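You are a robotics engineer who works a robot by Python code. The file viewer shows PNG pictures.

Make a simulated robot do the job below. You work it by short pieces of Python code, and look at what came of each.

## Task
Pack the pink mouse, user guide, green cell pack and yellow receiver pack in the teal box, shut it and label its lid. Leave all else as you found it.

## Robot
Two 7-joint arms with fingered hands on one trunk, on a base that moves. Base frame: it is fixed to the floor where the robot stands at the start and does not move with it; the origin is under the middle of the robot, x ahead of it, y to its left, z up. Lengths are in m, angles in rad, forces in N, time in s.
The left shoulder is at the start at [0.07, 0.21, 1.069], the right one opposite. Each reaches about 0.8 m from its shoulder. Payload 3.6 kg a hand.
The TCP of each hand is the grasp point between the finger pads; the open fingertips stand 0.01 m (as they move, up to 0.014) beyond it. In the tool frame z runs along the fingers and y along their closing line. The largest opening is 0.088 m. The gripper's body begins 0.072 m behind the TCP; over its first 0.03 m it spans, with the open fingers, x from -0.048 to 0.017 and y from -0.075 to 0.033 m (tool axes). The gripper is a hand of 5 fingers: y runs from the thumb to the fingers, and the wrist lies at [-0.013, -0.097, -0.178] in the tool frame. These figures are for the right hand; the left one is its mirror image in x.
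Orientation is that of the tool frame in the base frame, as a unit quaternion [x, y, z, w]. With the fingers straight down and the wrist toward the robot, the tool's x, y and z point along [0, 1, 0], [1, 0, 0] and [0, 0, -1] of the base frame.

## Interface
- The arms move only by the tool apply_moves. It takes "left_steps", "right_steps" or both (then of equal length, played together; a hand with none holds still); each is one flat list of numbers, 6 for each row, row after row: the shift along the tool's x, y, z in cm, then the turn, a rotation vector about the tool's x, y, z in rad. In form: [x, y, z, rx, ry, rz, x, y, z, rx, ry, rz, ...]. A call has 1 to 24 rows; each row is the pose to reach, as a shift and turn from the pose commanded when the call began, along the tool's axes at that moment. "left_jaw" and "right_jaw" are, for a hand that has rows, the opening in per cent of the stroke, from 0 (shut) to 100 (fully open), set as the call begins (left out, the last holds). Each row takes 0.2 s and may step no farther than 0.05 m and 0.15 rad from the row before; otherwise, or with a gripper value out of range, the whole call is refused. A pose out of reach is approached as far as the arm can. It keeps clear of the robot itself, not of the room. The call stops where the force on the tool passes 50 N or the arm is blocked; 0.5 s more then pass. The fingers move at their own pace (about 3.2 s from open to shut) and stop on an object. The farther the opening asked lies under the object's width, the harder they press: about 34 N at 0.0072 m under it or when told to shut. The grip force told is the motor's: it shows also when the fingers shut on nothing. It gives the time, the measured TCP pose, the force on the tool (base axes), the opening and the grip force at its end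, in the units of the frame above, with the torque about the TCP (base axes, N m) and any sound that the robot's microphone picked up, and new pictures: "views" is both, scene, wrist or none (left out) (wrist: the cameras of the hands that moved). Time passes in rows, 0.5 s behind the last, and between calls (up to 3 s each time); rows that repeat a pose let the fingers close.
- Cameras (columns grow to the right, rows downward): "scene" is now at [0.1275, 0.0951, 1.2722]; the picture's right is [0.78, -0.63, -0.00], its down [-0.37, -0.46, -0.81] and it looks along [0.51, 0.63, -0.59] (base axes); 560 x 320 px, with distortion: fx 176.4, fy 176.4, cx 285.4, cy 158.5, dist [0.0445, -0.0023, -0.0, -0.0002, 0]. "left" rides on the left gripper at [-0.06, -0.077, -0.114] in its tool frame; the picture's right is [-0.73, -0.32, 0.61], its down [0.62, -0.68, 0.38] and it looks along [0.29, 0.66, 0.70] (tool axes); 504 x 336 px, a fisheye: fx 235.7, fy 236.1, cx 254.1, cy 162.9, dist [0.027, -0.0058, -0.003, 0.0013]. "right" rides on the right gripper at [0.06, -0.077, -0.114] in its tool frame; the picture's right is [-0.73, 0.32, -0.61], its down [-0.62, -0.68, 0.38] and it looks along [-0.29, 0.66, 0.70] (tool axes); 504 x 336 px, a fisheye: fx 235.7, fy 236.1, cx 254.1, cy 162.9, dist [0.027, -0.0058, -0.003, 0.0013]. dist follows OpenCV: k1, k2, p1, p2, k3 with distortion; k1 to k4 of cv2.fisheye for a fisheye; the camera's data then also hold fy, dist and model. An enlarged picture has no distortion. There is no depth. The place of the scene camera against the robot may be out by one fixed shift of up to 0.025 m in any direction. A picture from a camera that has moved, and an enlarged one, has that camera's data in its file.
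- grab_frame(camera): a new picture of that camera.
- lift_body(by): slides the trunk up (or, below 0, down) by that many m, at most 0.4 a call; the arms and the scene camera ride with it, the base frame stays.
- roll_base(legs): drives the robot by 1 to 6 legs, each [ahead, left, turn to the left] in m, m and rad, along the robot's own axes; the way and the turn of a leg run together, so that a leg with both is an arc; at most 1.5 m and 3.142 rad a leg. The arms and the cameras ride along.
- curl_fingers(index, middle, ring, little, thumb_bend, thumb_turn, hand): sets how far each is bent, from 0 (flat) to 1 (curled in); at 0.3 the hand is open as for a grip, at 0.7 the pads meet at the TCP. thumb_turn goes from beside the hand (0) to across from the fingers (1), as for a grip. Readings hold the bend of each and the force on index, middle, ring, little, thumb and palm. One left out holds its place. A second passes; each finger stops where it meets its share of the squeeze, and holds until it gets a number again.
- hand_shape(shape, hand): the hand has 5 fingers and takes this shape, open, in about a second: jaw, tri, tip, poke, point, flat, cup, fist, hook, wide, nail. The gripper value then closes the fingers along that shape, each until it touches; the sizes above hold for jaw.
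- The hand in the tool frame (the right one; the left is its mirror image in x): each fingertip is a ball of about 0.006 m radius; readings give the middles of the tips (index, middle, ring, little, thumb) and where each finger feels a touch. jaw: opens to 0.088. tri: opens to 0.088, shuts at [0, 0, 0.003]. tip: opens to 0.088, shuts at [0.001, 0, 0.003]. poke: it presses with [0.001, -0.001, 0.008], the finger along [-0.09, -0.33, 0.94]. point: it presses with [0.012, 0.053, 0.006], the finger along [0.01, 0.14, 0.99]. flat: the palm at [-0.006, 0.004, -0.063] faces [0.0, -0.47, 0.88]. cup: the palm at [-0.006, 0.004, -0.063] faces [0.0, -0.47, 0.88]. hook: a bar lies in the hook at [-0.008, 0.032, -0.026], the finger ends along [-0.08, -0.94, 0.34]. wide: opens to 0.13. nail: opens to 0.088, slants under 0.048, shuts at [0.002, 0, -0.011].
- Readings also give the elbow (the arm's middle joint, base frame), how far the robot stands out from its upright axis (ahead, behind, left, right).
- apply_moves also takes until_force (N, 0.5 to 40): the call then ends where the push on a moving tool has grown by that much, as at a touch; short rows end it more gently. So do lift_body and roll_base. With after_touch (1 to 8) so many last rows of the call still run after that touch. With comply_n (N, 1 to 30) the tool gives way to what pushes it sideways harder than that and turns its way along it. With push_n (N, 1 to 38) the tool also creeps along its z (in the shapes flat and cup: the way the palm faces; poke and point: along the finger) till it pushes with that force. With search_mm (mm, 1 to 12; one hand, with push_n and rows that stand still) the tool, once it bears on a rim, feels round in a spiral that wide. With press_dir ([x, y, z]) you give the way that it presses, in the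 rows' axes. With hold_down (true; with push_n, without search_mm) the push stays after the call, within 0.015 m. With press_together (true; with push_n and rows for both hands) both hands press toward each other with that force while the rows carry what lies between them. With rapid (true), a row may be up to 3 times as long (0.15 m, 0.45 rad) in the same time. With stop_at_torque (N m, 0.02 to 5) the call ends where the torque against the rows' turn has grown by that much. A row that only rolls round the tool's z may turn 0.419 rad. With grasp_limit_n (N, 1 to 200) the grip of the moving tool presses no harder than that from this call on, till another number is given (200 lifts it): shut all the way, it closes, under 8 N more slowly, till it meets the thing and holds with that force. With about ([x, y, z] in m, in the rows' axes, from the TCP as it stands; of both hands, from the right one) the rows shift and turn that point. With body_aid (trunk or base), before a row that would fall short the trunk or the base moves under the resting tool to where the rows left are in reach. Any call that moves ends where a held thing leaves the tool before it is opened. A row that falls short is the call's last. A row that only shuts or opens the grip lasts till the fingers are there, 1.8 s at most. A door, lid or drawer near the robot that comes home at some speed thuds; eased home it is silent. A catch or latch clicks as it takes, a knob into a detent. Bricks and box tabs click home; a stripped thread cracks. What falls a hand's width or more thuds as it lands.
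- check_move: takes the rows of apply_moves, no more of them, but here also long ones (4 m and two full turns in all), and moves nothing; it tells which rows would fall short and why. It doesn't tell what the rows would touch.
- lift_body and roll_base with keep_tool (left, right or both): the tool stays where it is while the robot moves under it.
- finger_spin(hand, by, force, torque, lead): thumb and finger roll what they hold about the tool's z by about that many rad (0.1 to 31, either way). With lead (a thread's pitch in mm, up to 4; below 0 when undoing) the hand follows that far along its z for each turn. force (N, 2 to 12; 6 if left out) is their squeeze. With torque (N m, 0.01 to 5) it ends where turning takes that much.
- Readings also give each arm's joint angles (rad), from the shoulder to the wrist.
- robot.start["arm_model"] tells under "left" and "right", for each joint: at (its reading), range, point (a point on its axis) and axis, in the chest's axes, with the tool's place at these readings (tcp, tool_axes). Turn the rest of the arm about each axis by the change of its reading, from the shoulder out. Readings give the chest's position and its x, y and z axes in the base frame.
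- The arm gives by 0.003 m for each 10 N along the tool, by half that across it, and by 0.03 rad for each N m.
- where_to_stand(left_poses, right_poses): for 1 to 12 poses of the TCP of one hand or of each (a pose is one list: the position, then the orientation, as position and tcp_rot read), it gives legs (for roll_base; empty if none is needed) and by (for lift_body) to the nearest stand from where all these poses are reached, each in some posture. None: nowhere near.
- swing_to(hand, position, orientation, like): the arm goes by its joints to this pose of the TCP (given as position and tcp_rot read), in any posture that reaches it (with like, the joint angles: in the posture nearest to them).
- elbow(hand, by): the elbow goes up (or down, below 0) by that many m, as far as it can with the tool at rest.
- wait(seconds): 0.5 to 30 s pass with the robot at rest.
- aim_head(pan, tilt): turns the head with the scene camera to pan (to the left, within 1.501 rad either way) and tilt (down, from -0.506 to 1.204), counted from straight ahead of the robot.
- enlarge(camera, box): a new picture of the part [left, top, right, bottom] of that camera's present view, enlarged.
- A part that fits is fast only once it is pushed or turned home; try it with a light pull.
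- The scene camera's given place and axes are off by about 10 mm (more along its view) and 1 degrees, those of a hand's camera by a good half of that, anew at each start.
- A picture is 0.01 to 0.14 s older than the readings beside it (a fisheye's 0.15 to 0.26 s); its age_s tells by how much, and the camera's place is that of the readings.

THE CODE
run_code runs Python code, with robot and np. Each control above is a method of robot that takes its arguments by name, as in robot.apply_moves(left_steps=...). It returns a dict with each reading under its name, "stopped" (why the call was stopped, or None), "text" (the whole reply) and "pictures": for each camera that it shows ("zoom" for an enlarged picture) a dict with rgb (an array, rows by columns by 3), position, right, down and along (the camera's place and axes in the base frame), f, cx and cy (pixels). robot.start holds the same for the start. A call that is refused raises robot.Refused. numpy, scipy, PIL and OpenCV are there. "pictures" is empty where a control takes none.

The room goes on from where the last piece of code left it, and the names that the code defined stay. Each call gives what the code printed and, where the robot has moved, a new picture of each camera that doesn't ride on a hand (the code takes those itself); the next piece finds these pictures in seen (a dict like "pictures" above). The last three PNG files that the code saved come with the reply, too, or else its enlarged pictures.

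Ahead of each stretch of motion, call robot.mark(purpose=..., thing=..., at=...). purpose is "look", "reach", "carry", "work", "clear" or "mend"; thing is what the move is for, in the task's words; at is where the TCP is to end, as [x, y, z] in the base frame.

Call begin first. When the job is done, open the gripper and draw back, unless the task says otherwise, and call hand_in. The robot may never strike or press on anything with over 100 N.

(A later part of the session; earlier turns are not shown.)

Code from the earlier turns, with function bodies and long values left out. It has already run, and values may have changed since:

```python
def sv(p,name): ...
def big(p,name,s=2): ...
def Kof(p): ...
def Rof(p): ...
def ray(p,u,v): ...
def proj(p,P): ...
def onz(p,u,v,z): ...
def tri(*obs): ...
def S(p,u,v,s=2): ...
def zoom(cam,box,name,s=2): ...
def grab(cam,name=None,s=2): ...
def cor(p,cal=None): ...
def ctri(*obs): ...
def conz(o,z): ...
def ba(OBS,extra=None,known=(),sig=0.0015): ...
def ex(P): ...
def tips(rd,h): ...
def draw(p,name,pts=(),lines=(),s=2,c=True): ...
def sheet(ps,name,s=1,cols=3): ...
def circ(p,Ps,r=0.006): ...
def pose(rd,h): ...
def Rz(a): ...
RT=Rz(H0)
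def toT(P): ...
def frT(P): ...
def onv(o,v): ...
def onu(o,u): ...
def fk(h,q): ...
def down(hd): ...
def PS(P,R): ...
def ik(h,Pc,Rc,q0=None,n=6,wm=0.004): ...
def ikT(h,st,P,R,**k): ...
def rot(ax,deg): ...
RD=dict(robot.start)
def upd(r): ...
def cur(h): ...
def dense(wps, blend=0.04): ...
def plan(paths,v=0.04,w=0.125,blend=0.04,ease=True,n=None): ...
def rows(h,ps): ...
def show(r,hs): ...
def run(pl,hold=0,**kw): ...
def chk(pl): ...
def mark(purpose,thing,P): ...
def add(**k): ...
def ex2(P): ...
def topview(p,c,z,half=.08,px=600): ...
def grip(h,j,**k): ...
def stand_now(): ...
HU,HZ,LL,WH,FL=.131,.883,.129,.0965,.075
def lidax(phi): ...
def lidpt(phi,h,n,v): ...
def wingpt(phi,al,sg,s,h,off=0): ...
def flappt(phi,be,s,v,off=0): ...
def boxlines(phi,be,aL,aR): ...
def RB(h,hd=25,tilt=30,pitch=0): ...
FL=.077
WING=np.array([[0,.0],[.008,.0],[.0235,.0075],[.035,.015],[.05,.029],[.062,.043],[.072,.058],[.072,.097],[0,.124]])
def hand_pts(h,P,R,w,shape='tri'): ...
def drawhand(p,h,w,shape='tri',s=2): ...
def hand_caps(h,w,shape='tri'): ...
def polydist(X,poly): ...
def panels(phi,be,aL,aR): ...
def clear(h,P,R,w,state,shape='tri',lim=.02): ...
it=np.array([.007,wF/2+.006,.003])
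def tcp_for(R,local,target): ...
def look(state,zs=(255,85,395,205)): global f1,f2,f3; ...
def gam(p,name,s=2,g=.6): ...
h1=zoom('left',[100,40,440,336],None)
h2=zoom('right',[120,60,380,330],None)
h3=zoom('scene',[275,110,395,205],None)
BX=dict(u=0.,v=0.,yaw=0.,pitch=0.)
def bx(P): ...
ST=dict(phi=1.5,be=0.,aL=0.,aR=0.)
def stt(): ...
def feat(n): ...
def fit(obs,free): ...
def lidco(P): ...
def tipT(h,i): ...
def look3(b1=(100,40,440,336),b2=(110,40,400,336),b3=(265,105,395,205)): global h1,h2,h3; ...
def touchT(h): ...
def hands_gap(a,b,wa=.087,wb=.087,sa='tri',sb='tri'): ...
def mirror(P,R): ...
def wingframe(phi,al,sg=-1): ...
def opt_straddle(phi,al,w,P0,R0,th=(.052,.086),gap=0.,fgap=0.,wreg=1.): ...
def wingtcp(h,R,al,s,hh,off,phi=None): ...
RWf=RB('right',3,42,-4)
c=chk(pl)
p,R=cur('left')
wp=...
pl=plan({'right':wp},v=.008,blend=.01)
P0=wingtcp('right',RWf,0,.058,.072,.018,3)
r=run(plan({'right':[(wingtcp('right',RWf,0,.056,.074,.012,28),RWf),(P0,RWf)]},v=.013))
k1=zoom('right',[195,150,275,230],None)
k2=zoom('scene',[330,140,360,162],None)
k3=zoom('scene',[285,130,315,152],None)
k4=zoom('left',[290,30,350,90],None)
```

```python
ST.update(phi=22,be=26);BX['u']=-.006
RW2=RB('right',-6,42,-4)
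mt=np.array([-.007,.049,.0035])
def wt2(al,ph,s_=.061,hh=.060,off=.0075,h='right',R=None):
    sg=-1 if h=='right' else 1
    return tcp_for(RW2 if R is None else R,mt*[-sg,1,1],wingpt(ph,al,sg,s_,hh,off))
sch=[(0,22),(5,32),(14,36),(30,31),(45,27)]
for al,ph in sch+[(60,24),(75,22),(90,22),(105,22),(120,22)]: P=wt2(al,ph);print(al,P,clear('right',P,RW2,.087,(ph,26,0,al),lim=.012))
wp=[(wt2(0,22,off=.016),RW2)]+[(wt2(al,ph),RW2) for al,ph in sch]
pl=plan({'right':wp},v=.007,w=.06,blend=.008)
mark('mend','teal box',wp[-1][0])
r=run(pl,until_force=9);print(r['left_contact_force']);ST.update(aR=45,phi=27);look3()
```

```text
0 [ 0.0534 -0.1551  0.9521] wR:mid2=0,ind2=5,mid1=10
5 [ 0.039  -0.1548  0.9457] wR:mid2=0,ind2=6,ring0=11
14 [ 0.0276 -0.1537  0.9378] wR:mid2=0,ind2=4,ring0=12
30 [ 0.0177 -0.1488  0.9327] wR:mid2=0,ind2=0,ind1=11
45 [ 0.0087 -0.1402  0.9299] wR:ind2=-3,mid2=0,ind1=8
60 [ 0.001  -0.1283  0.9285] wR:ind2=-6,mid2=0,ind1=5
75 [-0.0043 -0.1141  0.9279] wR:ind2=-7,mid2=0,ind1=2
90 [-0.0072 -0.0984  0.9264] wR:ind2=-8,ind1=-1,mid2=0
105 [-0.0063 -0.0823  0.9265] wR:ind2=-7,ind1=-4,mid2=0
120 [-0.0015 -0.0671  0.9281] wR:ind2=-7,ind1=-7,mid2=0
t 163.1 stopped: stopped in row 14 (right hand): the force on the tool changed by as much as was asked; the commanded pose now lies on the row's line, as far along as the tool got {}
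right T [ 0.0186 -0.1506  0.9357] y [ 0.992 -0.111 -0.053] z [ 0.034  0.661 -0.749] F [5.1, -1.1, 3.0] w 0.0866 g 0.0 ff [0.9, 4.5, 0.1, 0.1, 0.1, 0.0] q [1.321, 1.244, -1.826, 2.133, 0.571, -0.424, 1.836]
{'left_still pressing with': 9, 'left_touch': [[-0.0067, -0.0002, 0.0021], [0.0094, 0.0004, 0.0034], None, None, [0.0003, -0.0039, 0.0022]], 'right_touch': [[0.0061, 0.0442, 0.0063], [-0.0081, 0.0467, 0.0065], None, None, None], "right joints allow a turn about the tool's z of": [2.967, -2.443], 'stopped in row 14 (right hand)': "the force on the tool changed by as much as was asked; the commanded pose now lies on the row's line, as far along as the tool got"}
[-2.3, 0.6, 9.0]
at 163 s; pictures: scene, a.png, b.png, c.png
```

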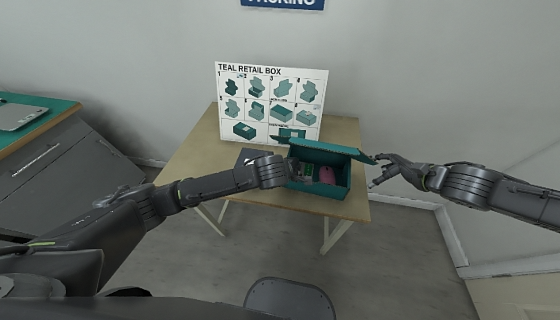

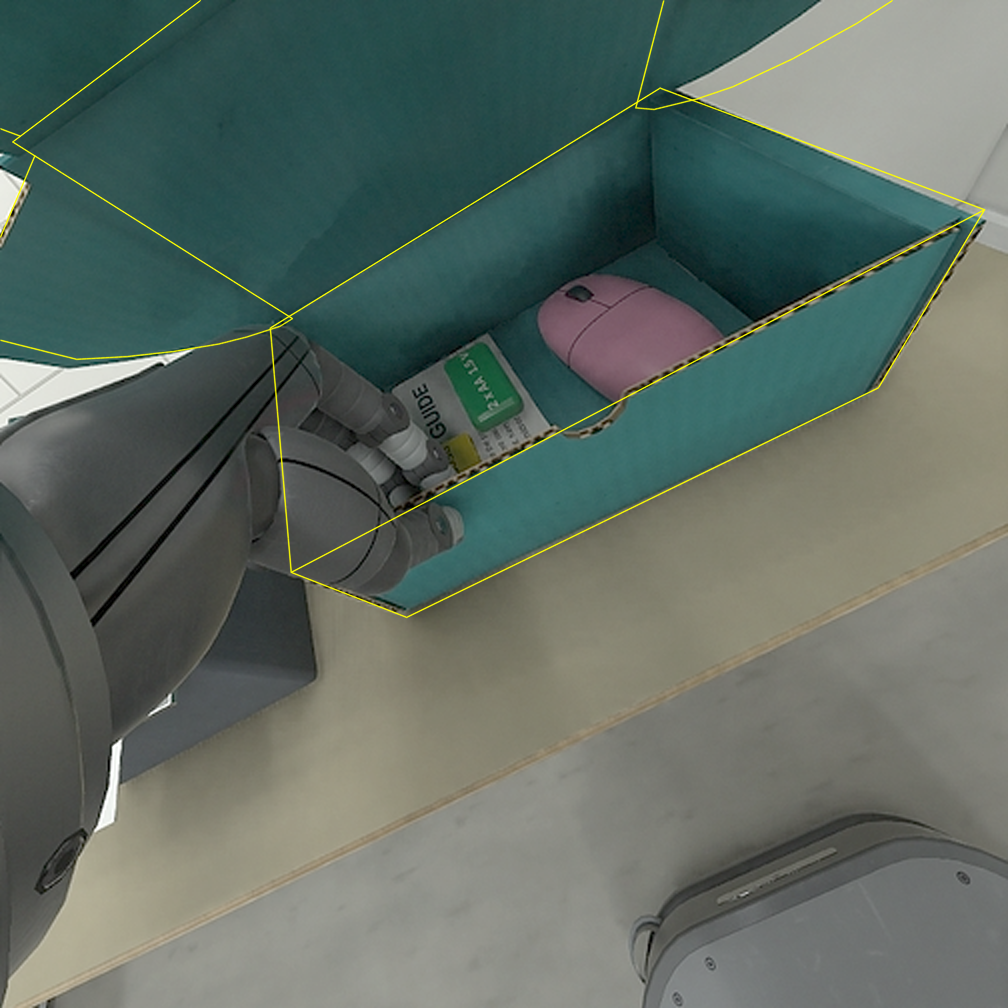

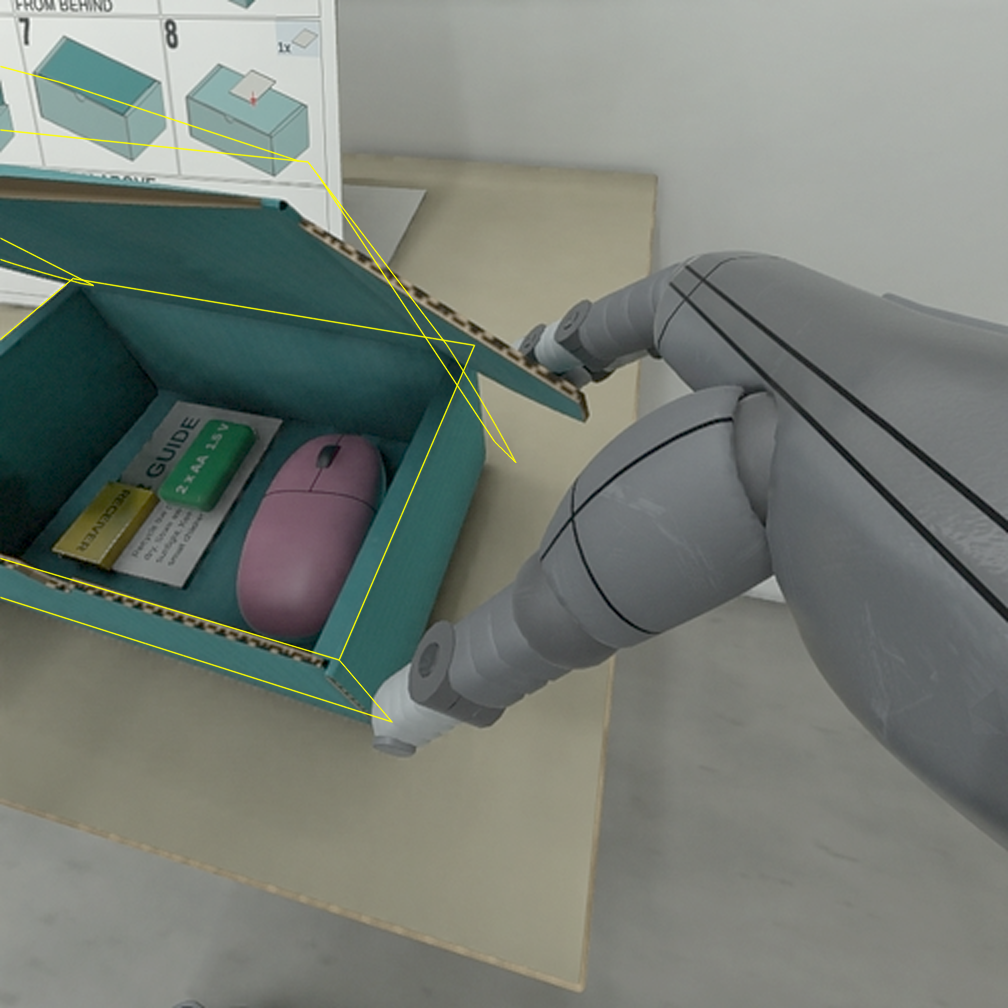

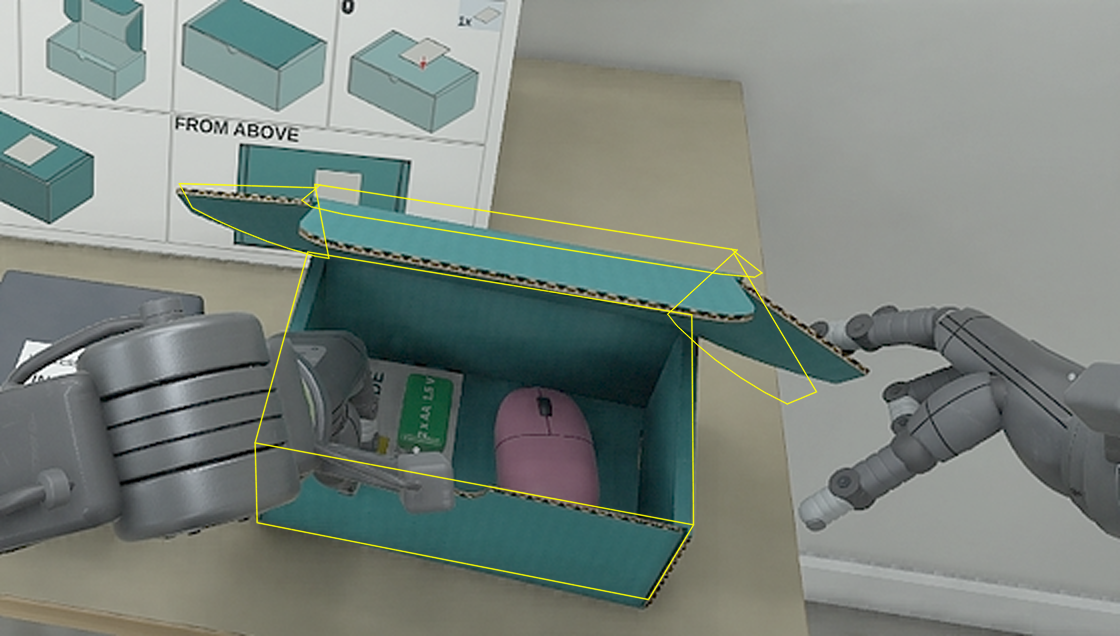

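```python
ST.update(phi=30,aR=22)
fit([('FRT',S(h3,695,532)),('FRB',S(h3,647,607)),('FLB',S(h3,260,525)),('WLa',S(h3,176,191)),('WRa',S(h3,869,373)),('WRb',S(h3,835,384)),('tip',S(h3,450,268)),('tip',S(h3,650,306)),('CL',S(h3,314,198)),('CR',S(h3,742,278)),('BRT',S(h3,699,325)),('BLT',S(h3,311,257)),
 ('CR',S(h2,283,205)),('WRa',S(h2,582,391)),('WRb',S(h2,586,420)),('front',S(h2,200,620)),('BLT',S(h2,74,280)),('FRT',S(h1,987,223)),('FLB',S(h1,411,611))],['u','v','yaw','phi','be','aR'])
o,E=wingframe(ST['phi'],ST['aR'])
for i,t in touchT('right').items(): print(i,E@(t-o))
print(E@(tipT('right',1)-o),E@(np.array(RD['right_contact_force'])@RT))
```

```text
{'u': -0.009, 'v': -0.0051, 'yaw': -4.2743, 'pitch': 0.0, 'phi': 30.5743, 'be': 26.6259, 'aL': 0, 'aR': 20.1794} [('FRT', 1.1), ('FRB', 1.2), ('FLB', 1.8), ('WLa', 3.2), ('WRa', 3.6), ('WRb', 3.7), ('tip', 0.4), ('tip', 0.4), ('CL', 1.8), ('CR', 1.4), ('BRT', 1.4), ('BLT', 2.7), ('CR', 2.5), ('WRa', 1.9), ('WRb', 0.3), ('front', 2.6), ('BLT', 1.5), ('FRT', 3.6), ('FLB', 3.0)]
0 [ 0.0471  0.0672 -0.0001]
1 [ 0.0583  0.0581 -0.0005]
[ 0.0602  0.0587 -0.0042] [ 0.1484  0.1799 -6.0138]
at 163 s; pictures: none, as the robot has not moved
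```

```python
sch=[(29,21),(38,16),(48,14),(60,13)]
wp=[(wt2(al,ph,s_=.060,hh=.058),RW2) for al,ph in sch];print(cur('right')[0],[w_[0] for w_ in wp])
pl=plan({'right':wp},v=.005,blend=.008)
mark('work','teal box',wp[-1][0])
r=run(pl,until_force=7);print(r['left_contact_force']);ST.update(aR=60,phi=15);look3()
```

```text
[ 0.0186 -0.1506  0.9357] [array([ 0.0209, -0.1511,  0.9397]), array([ 0.0173, -0.1466,  0.9408]), array([ 0.0111, -0.14  ,  0.9403]), array([ 0.0043, -0.1302,  0.9393])]
t 165.1 stopped: stopped in row 7 (right hand): the force on the tool changed by as much as was asked; the commanded pose now lies on the row's line, as far along as the tool got {}
right T [ 0.0123 -0.1435  0.9382] y [ 0.991 -0.115 -0.072] z [ 0.022  0.664 -0.747] F [4.1, -3.4, -0.2] w 0.0866 g 0.0 ff [1.7, 3.0, 0.0, 0.1, 0.0, 0.1] q [1.316, 1.241, -1.812, 2.162, 0.585, -0.463, 1.845]
{'left_still pressing with': 9, 'left_touch': [[-0.0063, -0.0019, 0.0022], [0.0084, -0.0001, 0.0038], None, None, [0.0013, -0.0043, 0.0012]], 'right_touch': [[0.0083, 0.047, 0.0052], [-0.0064, 0.0452, 0.0065], None, None, None], "right joints allow a turn about the tool's z of": [2.967, -2.443], 'stopped in row 7 (right hand)': "the force on the tool changed by as much as was asked; the commanded pose now lies on the row's line, as far along as the tool got"}
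[-3.6, 1.7, 8.8]
at 165 s; pictures: scene, a.png, b.png, c.png
```

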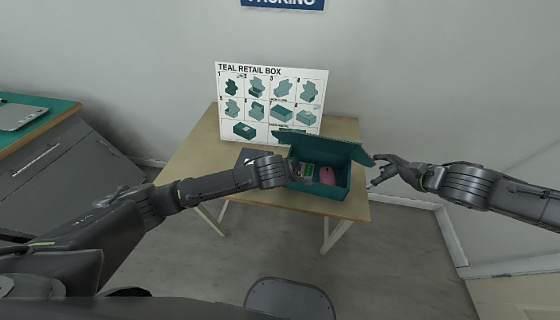

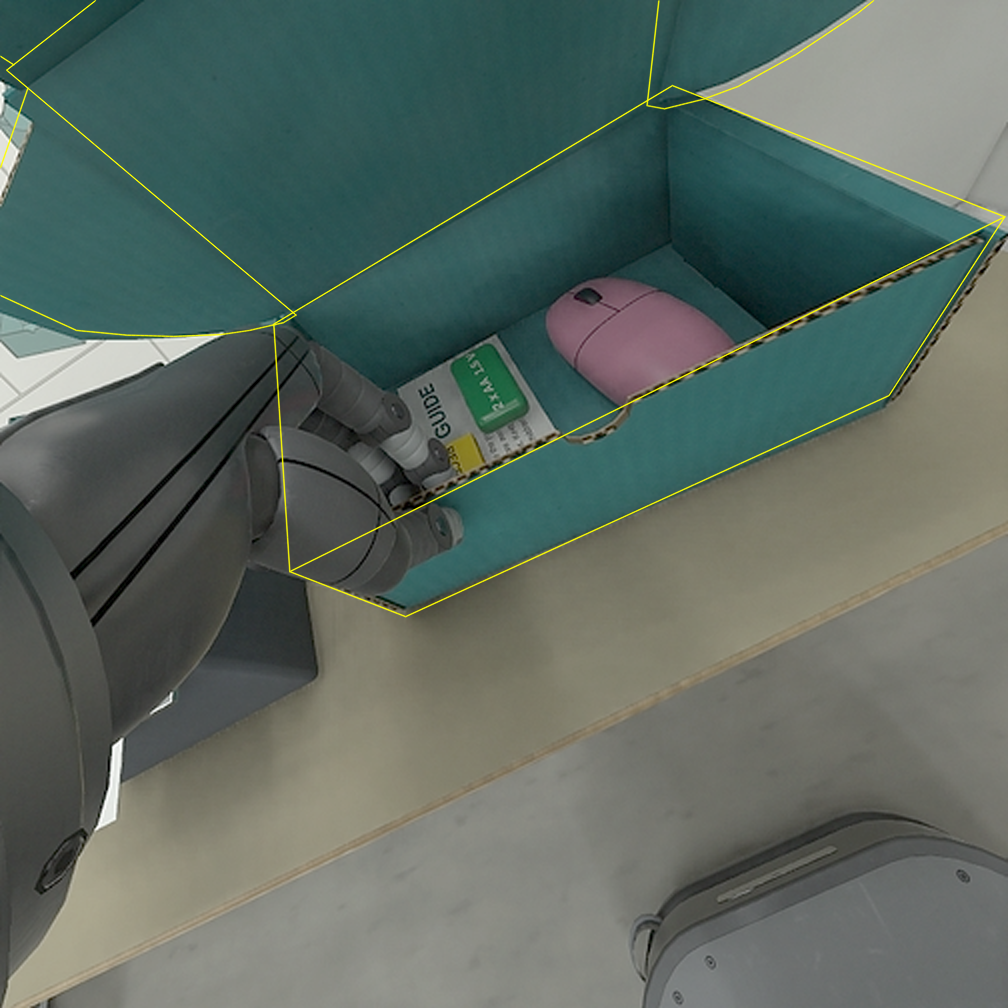

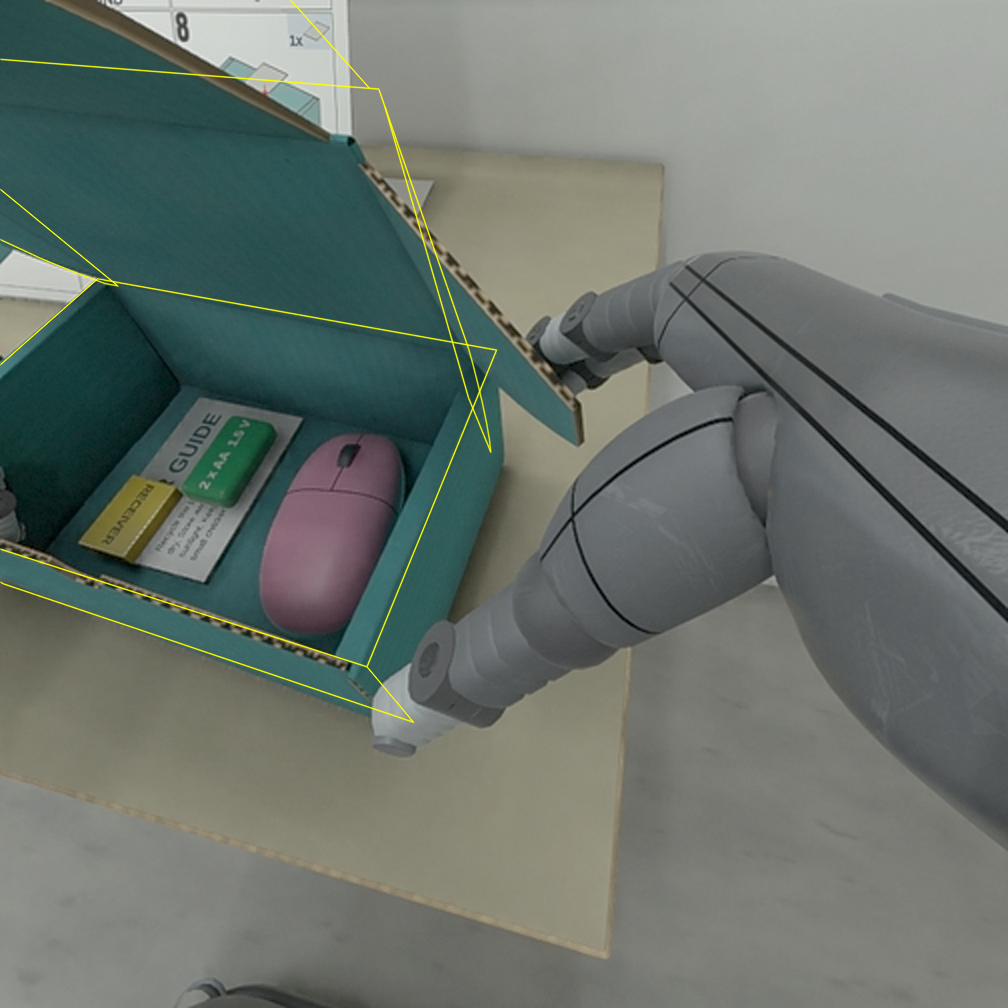

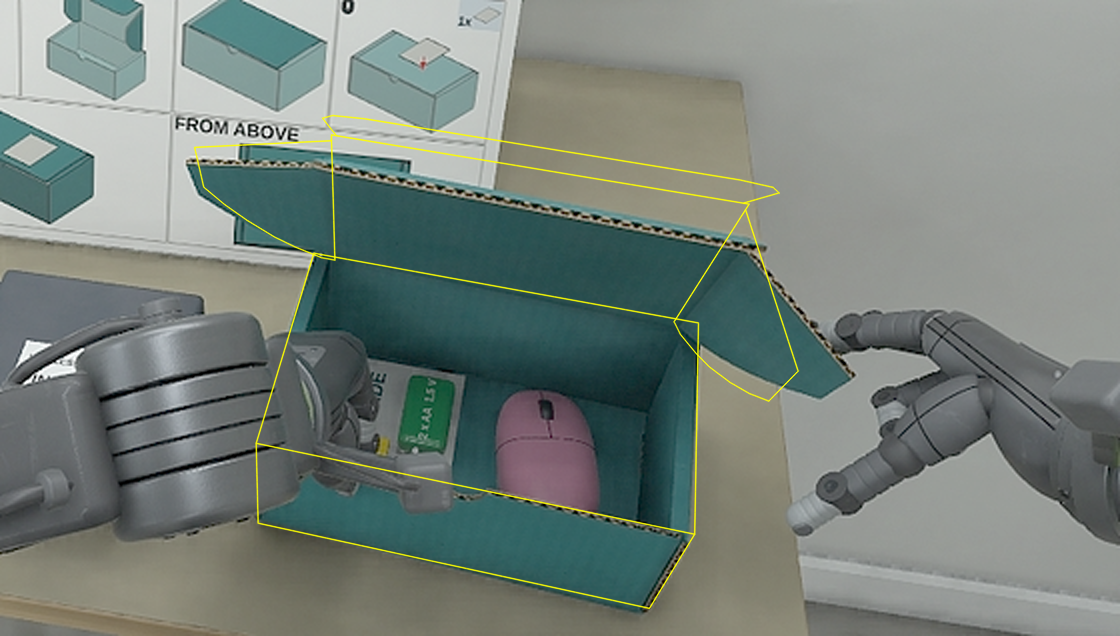

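```python
ST.update(phi=21,aR=38)
fit([('FRT',S(h3,690,537)),('FRB',S(h3,644,613)),('FLB',S(h3,260,523)),('WLa',S(h3,186,162)),('WRa',S(h3,853,378)),('WRb',S(h3,821,399)),('tip',S(h3,450,191)),('tip',S(h3,650,229)),('BRT',S(h3,702,330)),('BLT',S(h3,314,255)),
 ('CR',S(h2,351,141)),('WRa',S(h2,574,402)),('WRb',S(h2,579,443)),('front',S(h2,200,611)),('BLT',S(h2,99,281)),('FLB',S(h1,406,611)),('FRB',S(h1,886,408))],['u','v','yaw','phi','be','aR'])
o,E=wingframe(ST['phi'],ST['aR']);p,R=cur('right');print(E@(p+R@mt-o),E@(np.array(RD['right_contact_force'])@RT))
sch=[(48,17,.0085),(60,16,.011),(72,16,.013)]
wp=[(wt2(al,ph,s_=.060,hh=.058,off=off),RW2) for al,ph,off in sch];print(cur('right')[0],[w_[0] for w_ in wp])
pl=plan({'right':wp},v=.005,blend=.008)
mark('work','teal box',wp[-1][0])
r=run(pl,until_force=8);print(r['left_contact_force']);ST.update(aR=72,phi=16);look3()
```

```text
{'u': -0.0107, 'v': -0.0054, 'yaw': -5.4575, 'pitch': 0.0, 'phi': 22.2247, 'be': 25.3809, 'aL': 0, 'aR': 33.9752} [('FRT', 1.9), ('FRB', 1.5), ('FLB', 2.3), ('WLa', 3.2), ('WRa', 2.5), ('WRb', 2.8), ('tip', 0.2), ('tip', 0.2), ('BRT', 0.9), ('BLT', 2.1), ('CR', 1.4), ('WRa', 0.7), ('WRb', 0.8), ('front', 2.3), ('BLT', 1.7), ('FLB', 2.4), ('FRB', 3.2)]
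[ 0.0551  0.0586 -0.0056] [ 1.7771 -1.4414 -4.814 ]
[ 0.0123 -0.1435  0.9382] [array([ 0.0047, -0.1409,  0.9377]), array([-0.0011, -0.1334,  0.9366]), array([-0.0066, -0.1242,  0.9348])]
t 167.2 stopped: None {}
right T [-0.0051 -0.1263  0.9356] y [ 0.992 -0.101 -0.079] z [ 0.009  0.671 -0.742] F [6.8, -4.4, 1.7] w 0.0882 g 0.0 ff [6.7, 0.0, 0.0, 0.0, 0.1, 0.1] q [1.251, 1.23, -1.772, 2.218, 0.494, -0.508, 1.92]
{'left_still pressing with': 9, 'left_touch': [[-0.0073, -0.0027, 0.003], [0.0095, -0.001, 0.0024], None, None, [0.0, -0.0052, 0.0022]], 'right_touch': [[0.0096, 0.0489, 0.0057], None, None, None, None], "right joints allow a turn about the tool's z of": [2.967, -6.283]}
[-6.8, 4.6, 8.8]
at 167 s; pictures: scene, a.png, b.png, c.png
```

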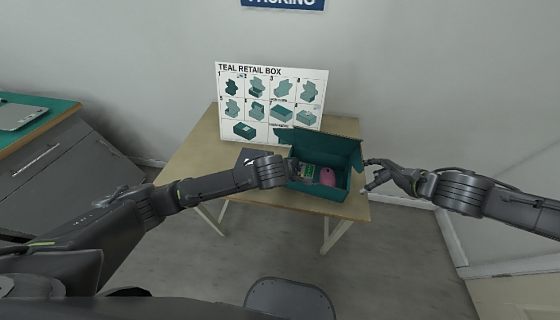

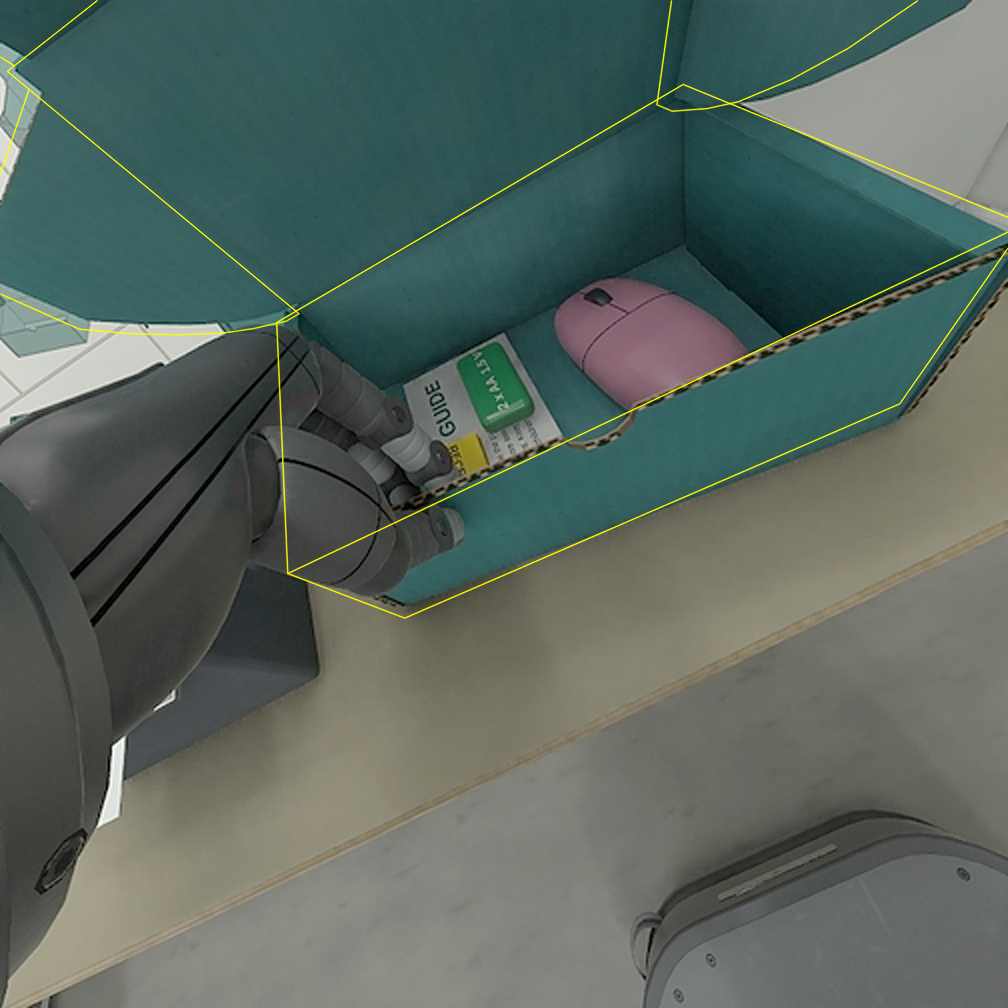

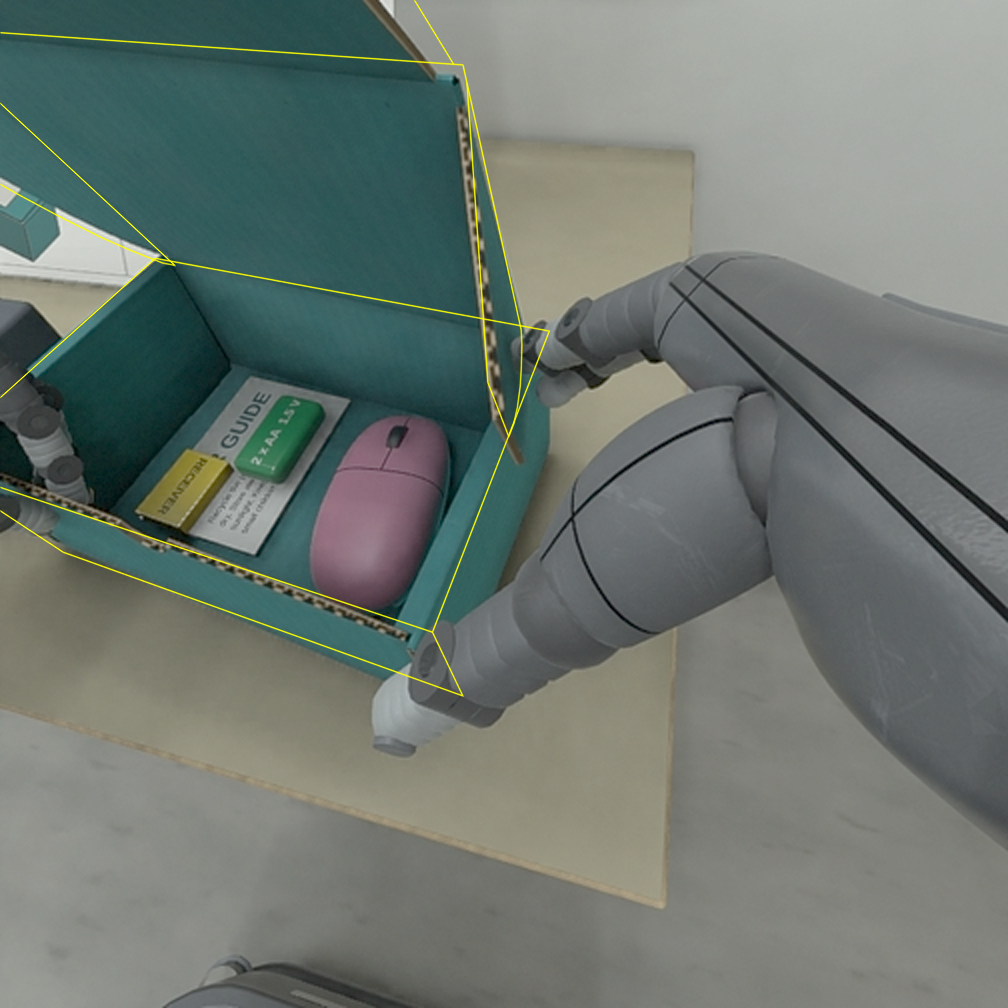

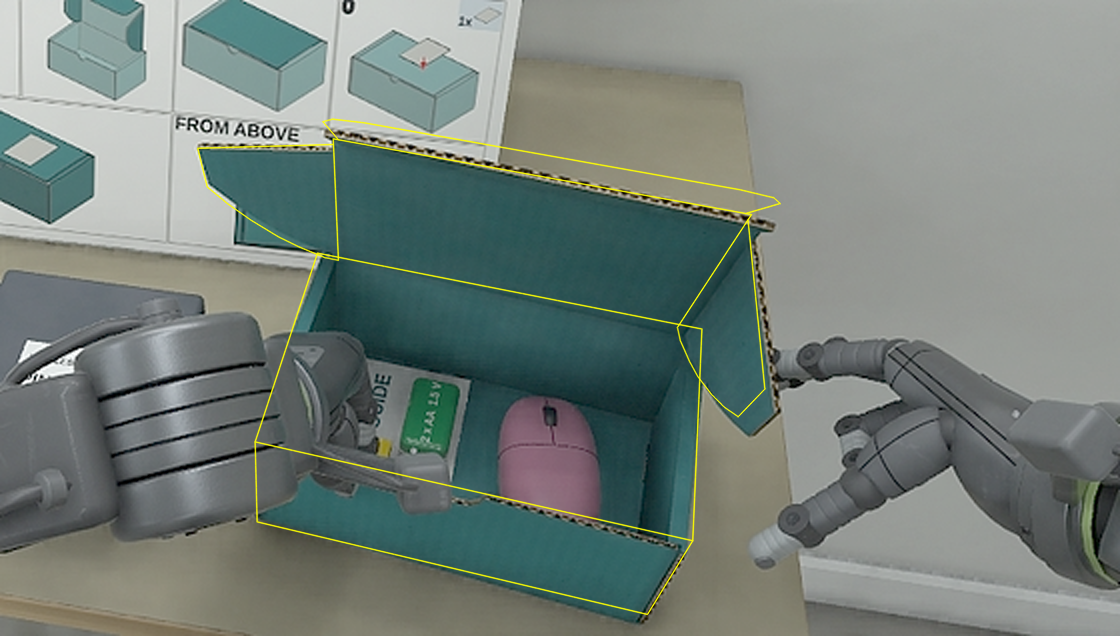

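```python
print(BX, ST)
look3()
```

```text
{'u': -0.01072381914230822, 'v': -0.005399876139608254, 'yaw': -5.457450682234312, 'pitch': 0.0} {'phi': 16, 'be': 25.380855253636117, 'aL': 0, 'aR': 72}
at 167 s; pictures: a.png, b.png, c.png
```

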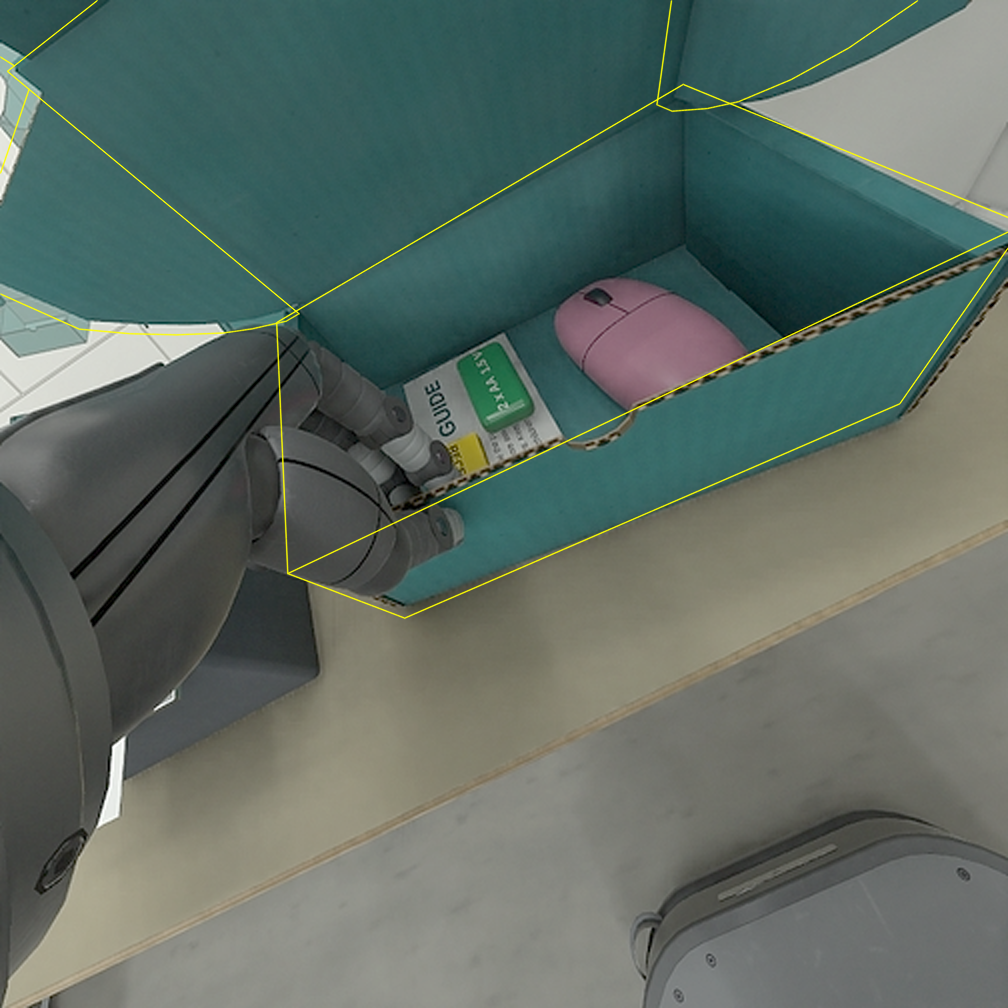

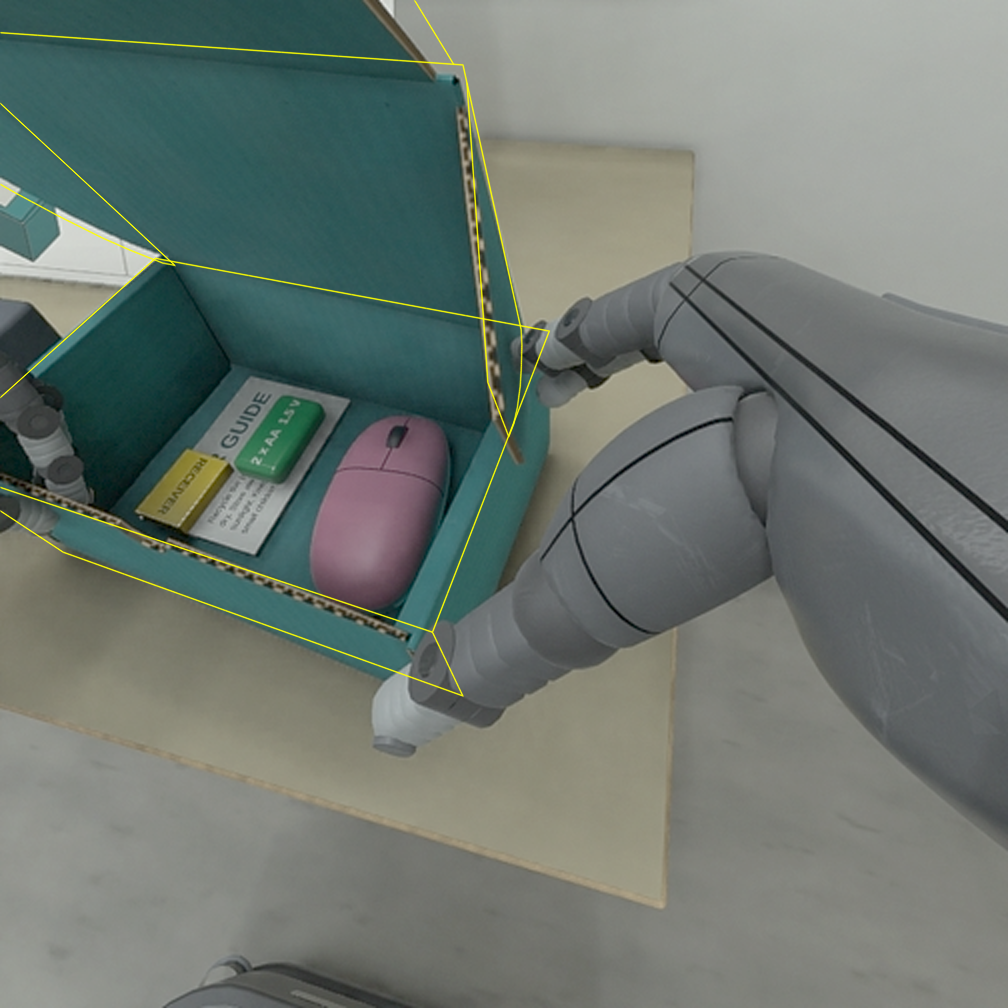

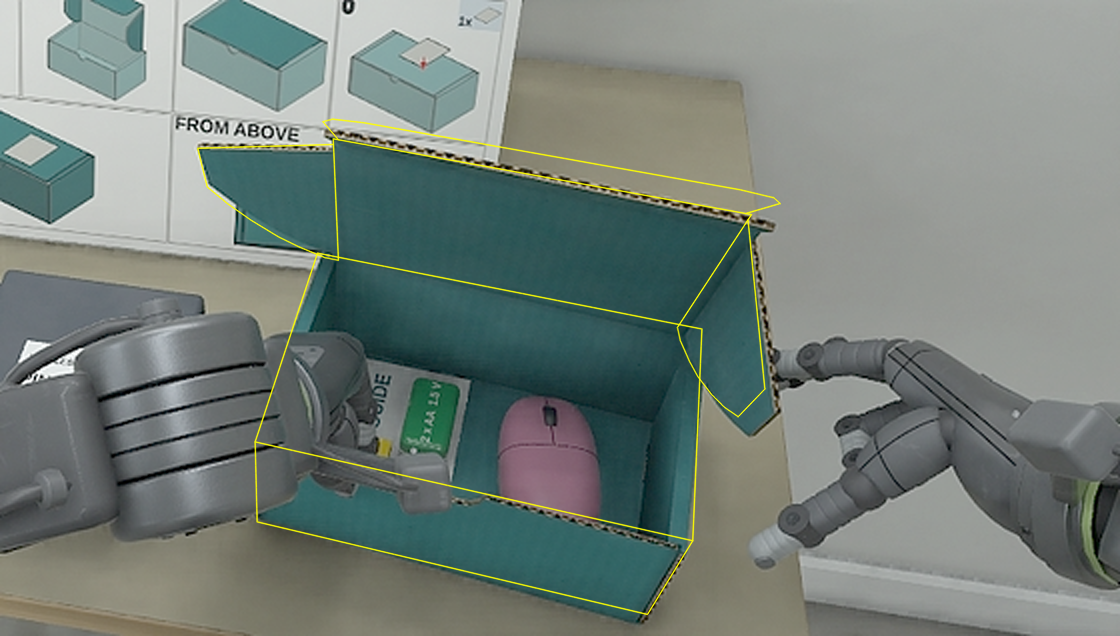

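```python
obs=[('FRT',S(h3,686,548)),('FRB',S(h3,641,624)),('FLB',S(h3,262,520)),('WLa',S(h3,197,148)),('WRa',S(h3,779,412)),('WRb',S(h3,753,435)),('CR',S(h2,456,79)),('WRa',S(h2,499,408)),('WRb',S(h2,521,462)),('BLT',S(h2,160,260)),('front',S(h2,20,487)),('front',S(h2,400,636)),('front',S(h1,400,507)),('front',S(h1,1000,255)),('FRB',S(h1,902,419)),('tip',S(h3,400,148)),('tip',S(h3,700,209))]
fit(obs,['u','v','yaw','phi','aR','be'])
print(WING,WH,LL,FL,HU,HZ)
print(mt,it)
print(r['text'])
```

```text
{'u': -0.0128, 'v': -0.0055, 'yaw': -7.5106, 'pitch': 0.0, 'phi': 18.1247, 'be': 25.6634, 'aL': 0, 'aR': 66.227} [('FRT', 1.0), ('FRB', 0.8), ('FLB', 4.7), ('WLa', 2.0), ('WRa', 2.6), ('WRb', 2.4), ('CR', 2.1), ('WRa', 1.9), ('WRb', 1.1), ('BLT', 2.0), ('front', 1.1), ('front', 0.6), ('front', 2.4), ('front', 0.2), ('FRB', 1.7), ('tip', 0.2), ('tip', 0.2)]
[[0.     0.    ]
 [0.008  0.    ]
 [0.0235 0.0075]
 [0.035  0.015 ]
 [0.05   0.029 ]
 [0.062  0.043 ]
 [0.072  0.058 ]
 [0.072  0.097 ]
 [0.     0.124 ]] 0.0965 0.129 0.077 0.131 0.883
[-0.007   0.049   0.0035] [0.007 0.049 0.003]
time: 167.2
left_position: [0.6363, 0.1938, 0.8729]
left_tcp_rot: [0.59, 0.799, -0.068, 0.095]
left_contact_force: [-6.8, 4.6, 8.8]
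left_still pressing with: 9
left_ft_torque: [0.02, 0.03, -0.09]
left_grip_width: 0.0
left_gripper_force: 17.6
left_shape: tri
left_bend: [0.71, 0.71, 1.0, 1.0, 0.67, 1.0]
left_finger forces: [4.2, 10.8, 0.0, 0.0, 21.1, 0.0]
left_fingertips: [[-0.0063, 0.0014, 0.0023], [0.0073, 0.0024, 0.0028], [0.0208, -0.004, -0.055], [0.0311, -0.0048, -0.0586], [0.0006, -0.008, 0.0016]]
left_touch: [[-0.0073, -0.0027, 0.003], [0.0095, -0.001, 0.0024], -, -, [0.0, -0.0052, 0.0022]]
left_joint angles: [0.618, 0.6, -1.127, 2.093, 0.274, -1.346, 1.325]
left_elbow: [0.3362, 0.4375, 1.0079]
right_position: [0.6907, 0.014, 0.9356]
right_tcp_rot: [0.602, 0.713, 0.198, -0.3]
right_contact_force: [6.8, -4.4, 1.7]
right_ft_torque: [0.02, -0.08, -0.31]
right_grip_width: 0.0882
right_gripper_force: 0.0
right_shape: tri
right_bend: [0.3, 0.3, 0.95, 0.96, 0.3, 0.97]
right_finger forces: [6.7, 0.0, 0.0, 0.0, 0.1, 0.1]
right_fingertips: [[0.0083, 0.0492, 0.0017], [-0.0067, 0.0504, 0.0048], [-0.0207, -0.0057, -0.0457], [-0.0306, -0.0069, -0.0516], [0.0, -0.0494, 0.0016]]
right_touch: [[0.0096, 0.0489, 0.0057], -, -, -, -]
right_joint angles: [1.251, 1.23, -1.772, 2.218, 0.494, -0.508, 1.92]
right_elbow: [0.5491, -0.3908, 1.1708]
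right joints allow a turn about the tool's z of: [2.967, -6.283]
trunk travel left (down, up): [-0.754, 0.186]
robot x, y, heading: [0.2192, 0.0207, 0.3]
stands out: [0.509, 0.267, 0.432, 0.558]
chest position: [0.2231, 0.0217, 1.2182]
chest axes: [[0.9551, 0.2963, -0.0011], [-0.2963, 0.9551, 0.0007], [0.0012, -0.0004, 1.0]]
head pan, tilt: [0.15, 0.901]
at 167 s; pictures: none, as the robot has not moved
```

```python
o,E=wingframe(ST['phi'],ST['aR'])
P,R=cur('right')
for i in (0,1):
    t=P+R@np.array(r['right_fingertips'][i]);print(i,t,E@(t-o))
t=P+R@np.array(r['right_touch'][0]);print('touch',E@(t-o))
F=np.array(r['right_contact_force'])@RT;print('F on wing',E@(-F))
print('tcp',P)
ti=P+R@it
s0,h0,o0=E@(ti-o)
for al,ph in [(66,18),(72,15),(80,15),(90,16),(100,17),(110,18),(120,19),(130,20),(140,20)]:
    Q=tcp_for(RW2,it,wingpt(ph,al,-1,s0,h0,-o0))
    print(al,ph,Q.round(4),clear('right',Q,RW2,.088,(ph,ST['be'],0,al)))
```

```text
0 [ 0.0448 -0.1241  0.936 ] [ 0.0441  0.0683 -0.0047]
1 [ 0.0441 -0.1331  0.9236] [ 0.0508  0.0564 -0.0116]
touch [ 0.0437  0.0665 -0.0009]
F on wing [3.4586 0.2389 7.5147]
tcp [-0.0051 -0.1263  0.9356]
66 18 [-0.0049 -0.1264  0.9353] wR:ind2=-3,mid2=5,ind1=8
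72 15 [-0.0036 -0.1223  0.9377] wR:ind2=-3,mid2=6,ind1=7
80 15 [-0.0049 -0.1161  0.9372] wR:ind2=-3,mid2=6,ind1=7
90 16 [-0.0062 -0.1082  0.9358] wR:ind2=-3,ind1=6,mid2=7
100 17 [-0.0061 -0.1002  0.9347] wR:ind2=-3,ind1=4,mid2=7
110 18 [-0.0047 -0.0926  0.934 ] wR:ind2=-4,ind1=2,mid2=7
120 19 [-0.0022 -0.0854  0.9337] wR:ind2=-4,ind1=1,mid2=7
130 20 [ 0.0015 -0.079   0.934 ] lid:mid0=15,mid1=16,ind0=17 | wR:ind2=-4,ind1=-2,mid1=5
140 20 [ 0.0069 -0.0736  0.9357] lid:mid0=8,mid1=9,ind0=12 | wR:ind2=-4,ind1=-4,mid1=2
at 167 s; pictures: none, as the robot has not moved
```

```python
sch=[(72,15),(80,15),(90,16),(100,17),(110,18),(118,19),(126,20)]
wp=[(tcp_for(RW2,it,wingpt(ph,al,-1,s0+max(0,al-90)/36*.004,h0,-o0)),RW2) for al,ph in sch]
pl=plan({'right':wp},v=.006,blend=.004);chk(pl)
mark('work','teal box: right side flap',wp[-1][0])
r=run(pl,until_force=9)
ST['aR']=126;ST['phi']=20
print(r['left_contact_force'],r['left_ft_torque'],touchT('right'))
look3()
```

```text
10 rows: every row is in reach
right fingertips at the last pose, as now bent (base frame): [[0.723, 0.08, 0.932], [0.724, 0.07, 0.921], [0.68, 0.016, 0.952], [0.681, 0.005, 0.95], [0.626, 0.053, 0.934]]
t 170.8 stopped: None {}
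right T [-0.0055 -0.075   0.933 ] y [ 0.993 -0.093 -0.07 ] z [ 0.01   0.665 -0.747] F [-0.9, -0.8, 0.7] w 0.0854 g 0.1 ff [1.2, 0.1, 0.1, 0.1, 0.1, 0.1] q [1.178, 1.08, -1.703, 2.231, 0.387, -0.658, 2.03]
{'left_still pressing with': 9, 'left_touch': [[-0.0069, -0.0025, 0.002], [0.0086, 0.0007, 0.0027], None, None, [-0.0002, -0.0037, 0.0022]], 'right_touch': [[0.0115, 0.0473, 0.0087], None, None, None, None], "right joints allow a turn about the tool's z of": [2.793, -6.283]}
[-4.3, 3.1, 8.6] [0.0, 0.01, -0.06] {0: array([ 0.0429, -0.0651,  0.9308])}
at 171 s; pictures: scene, a.png, b.png, c.png
```

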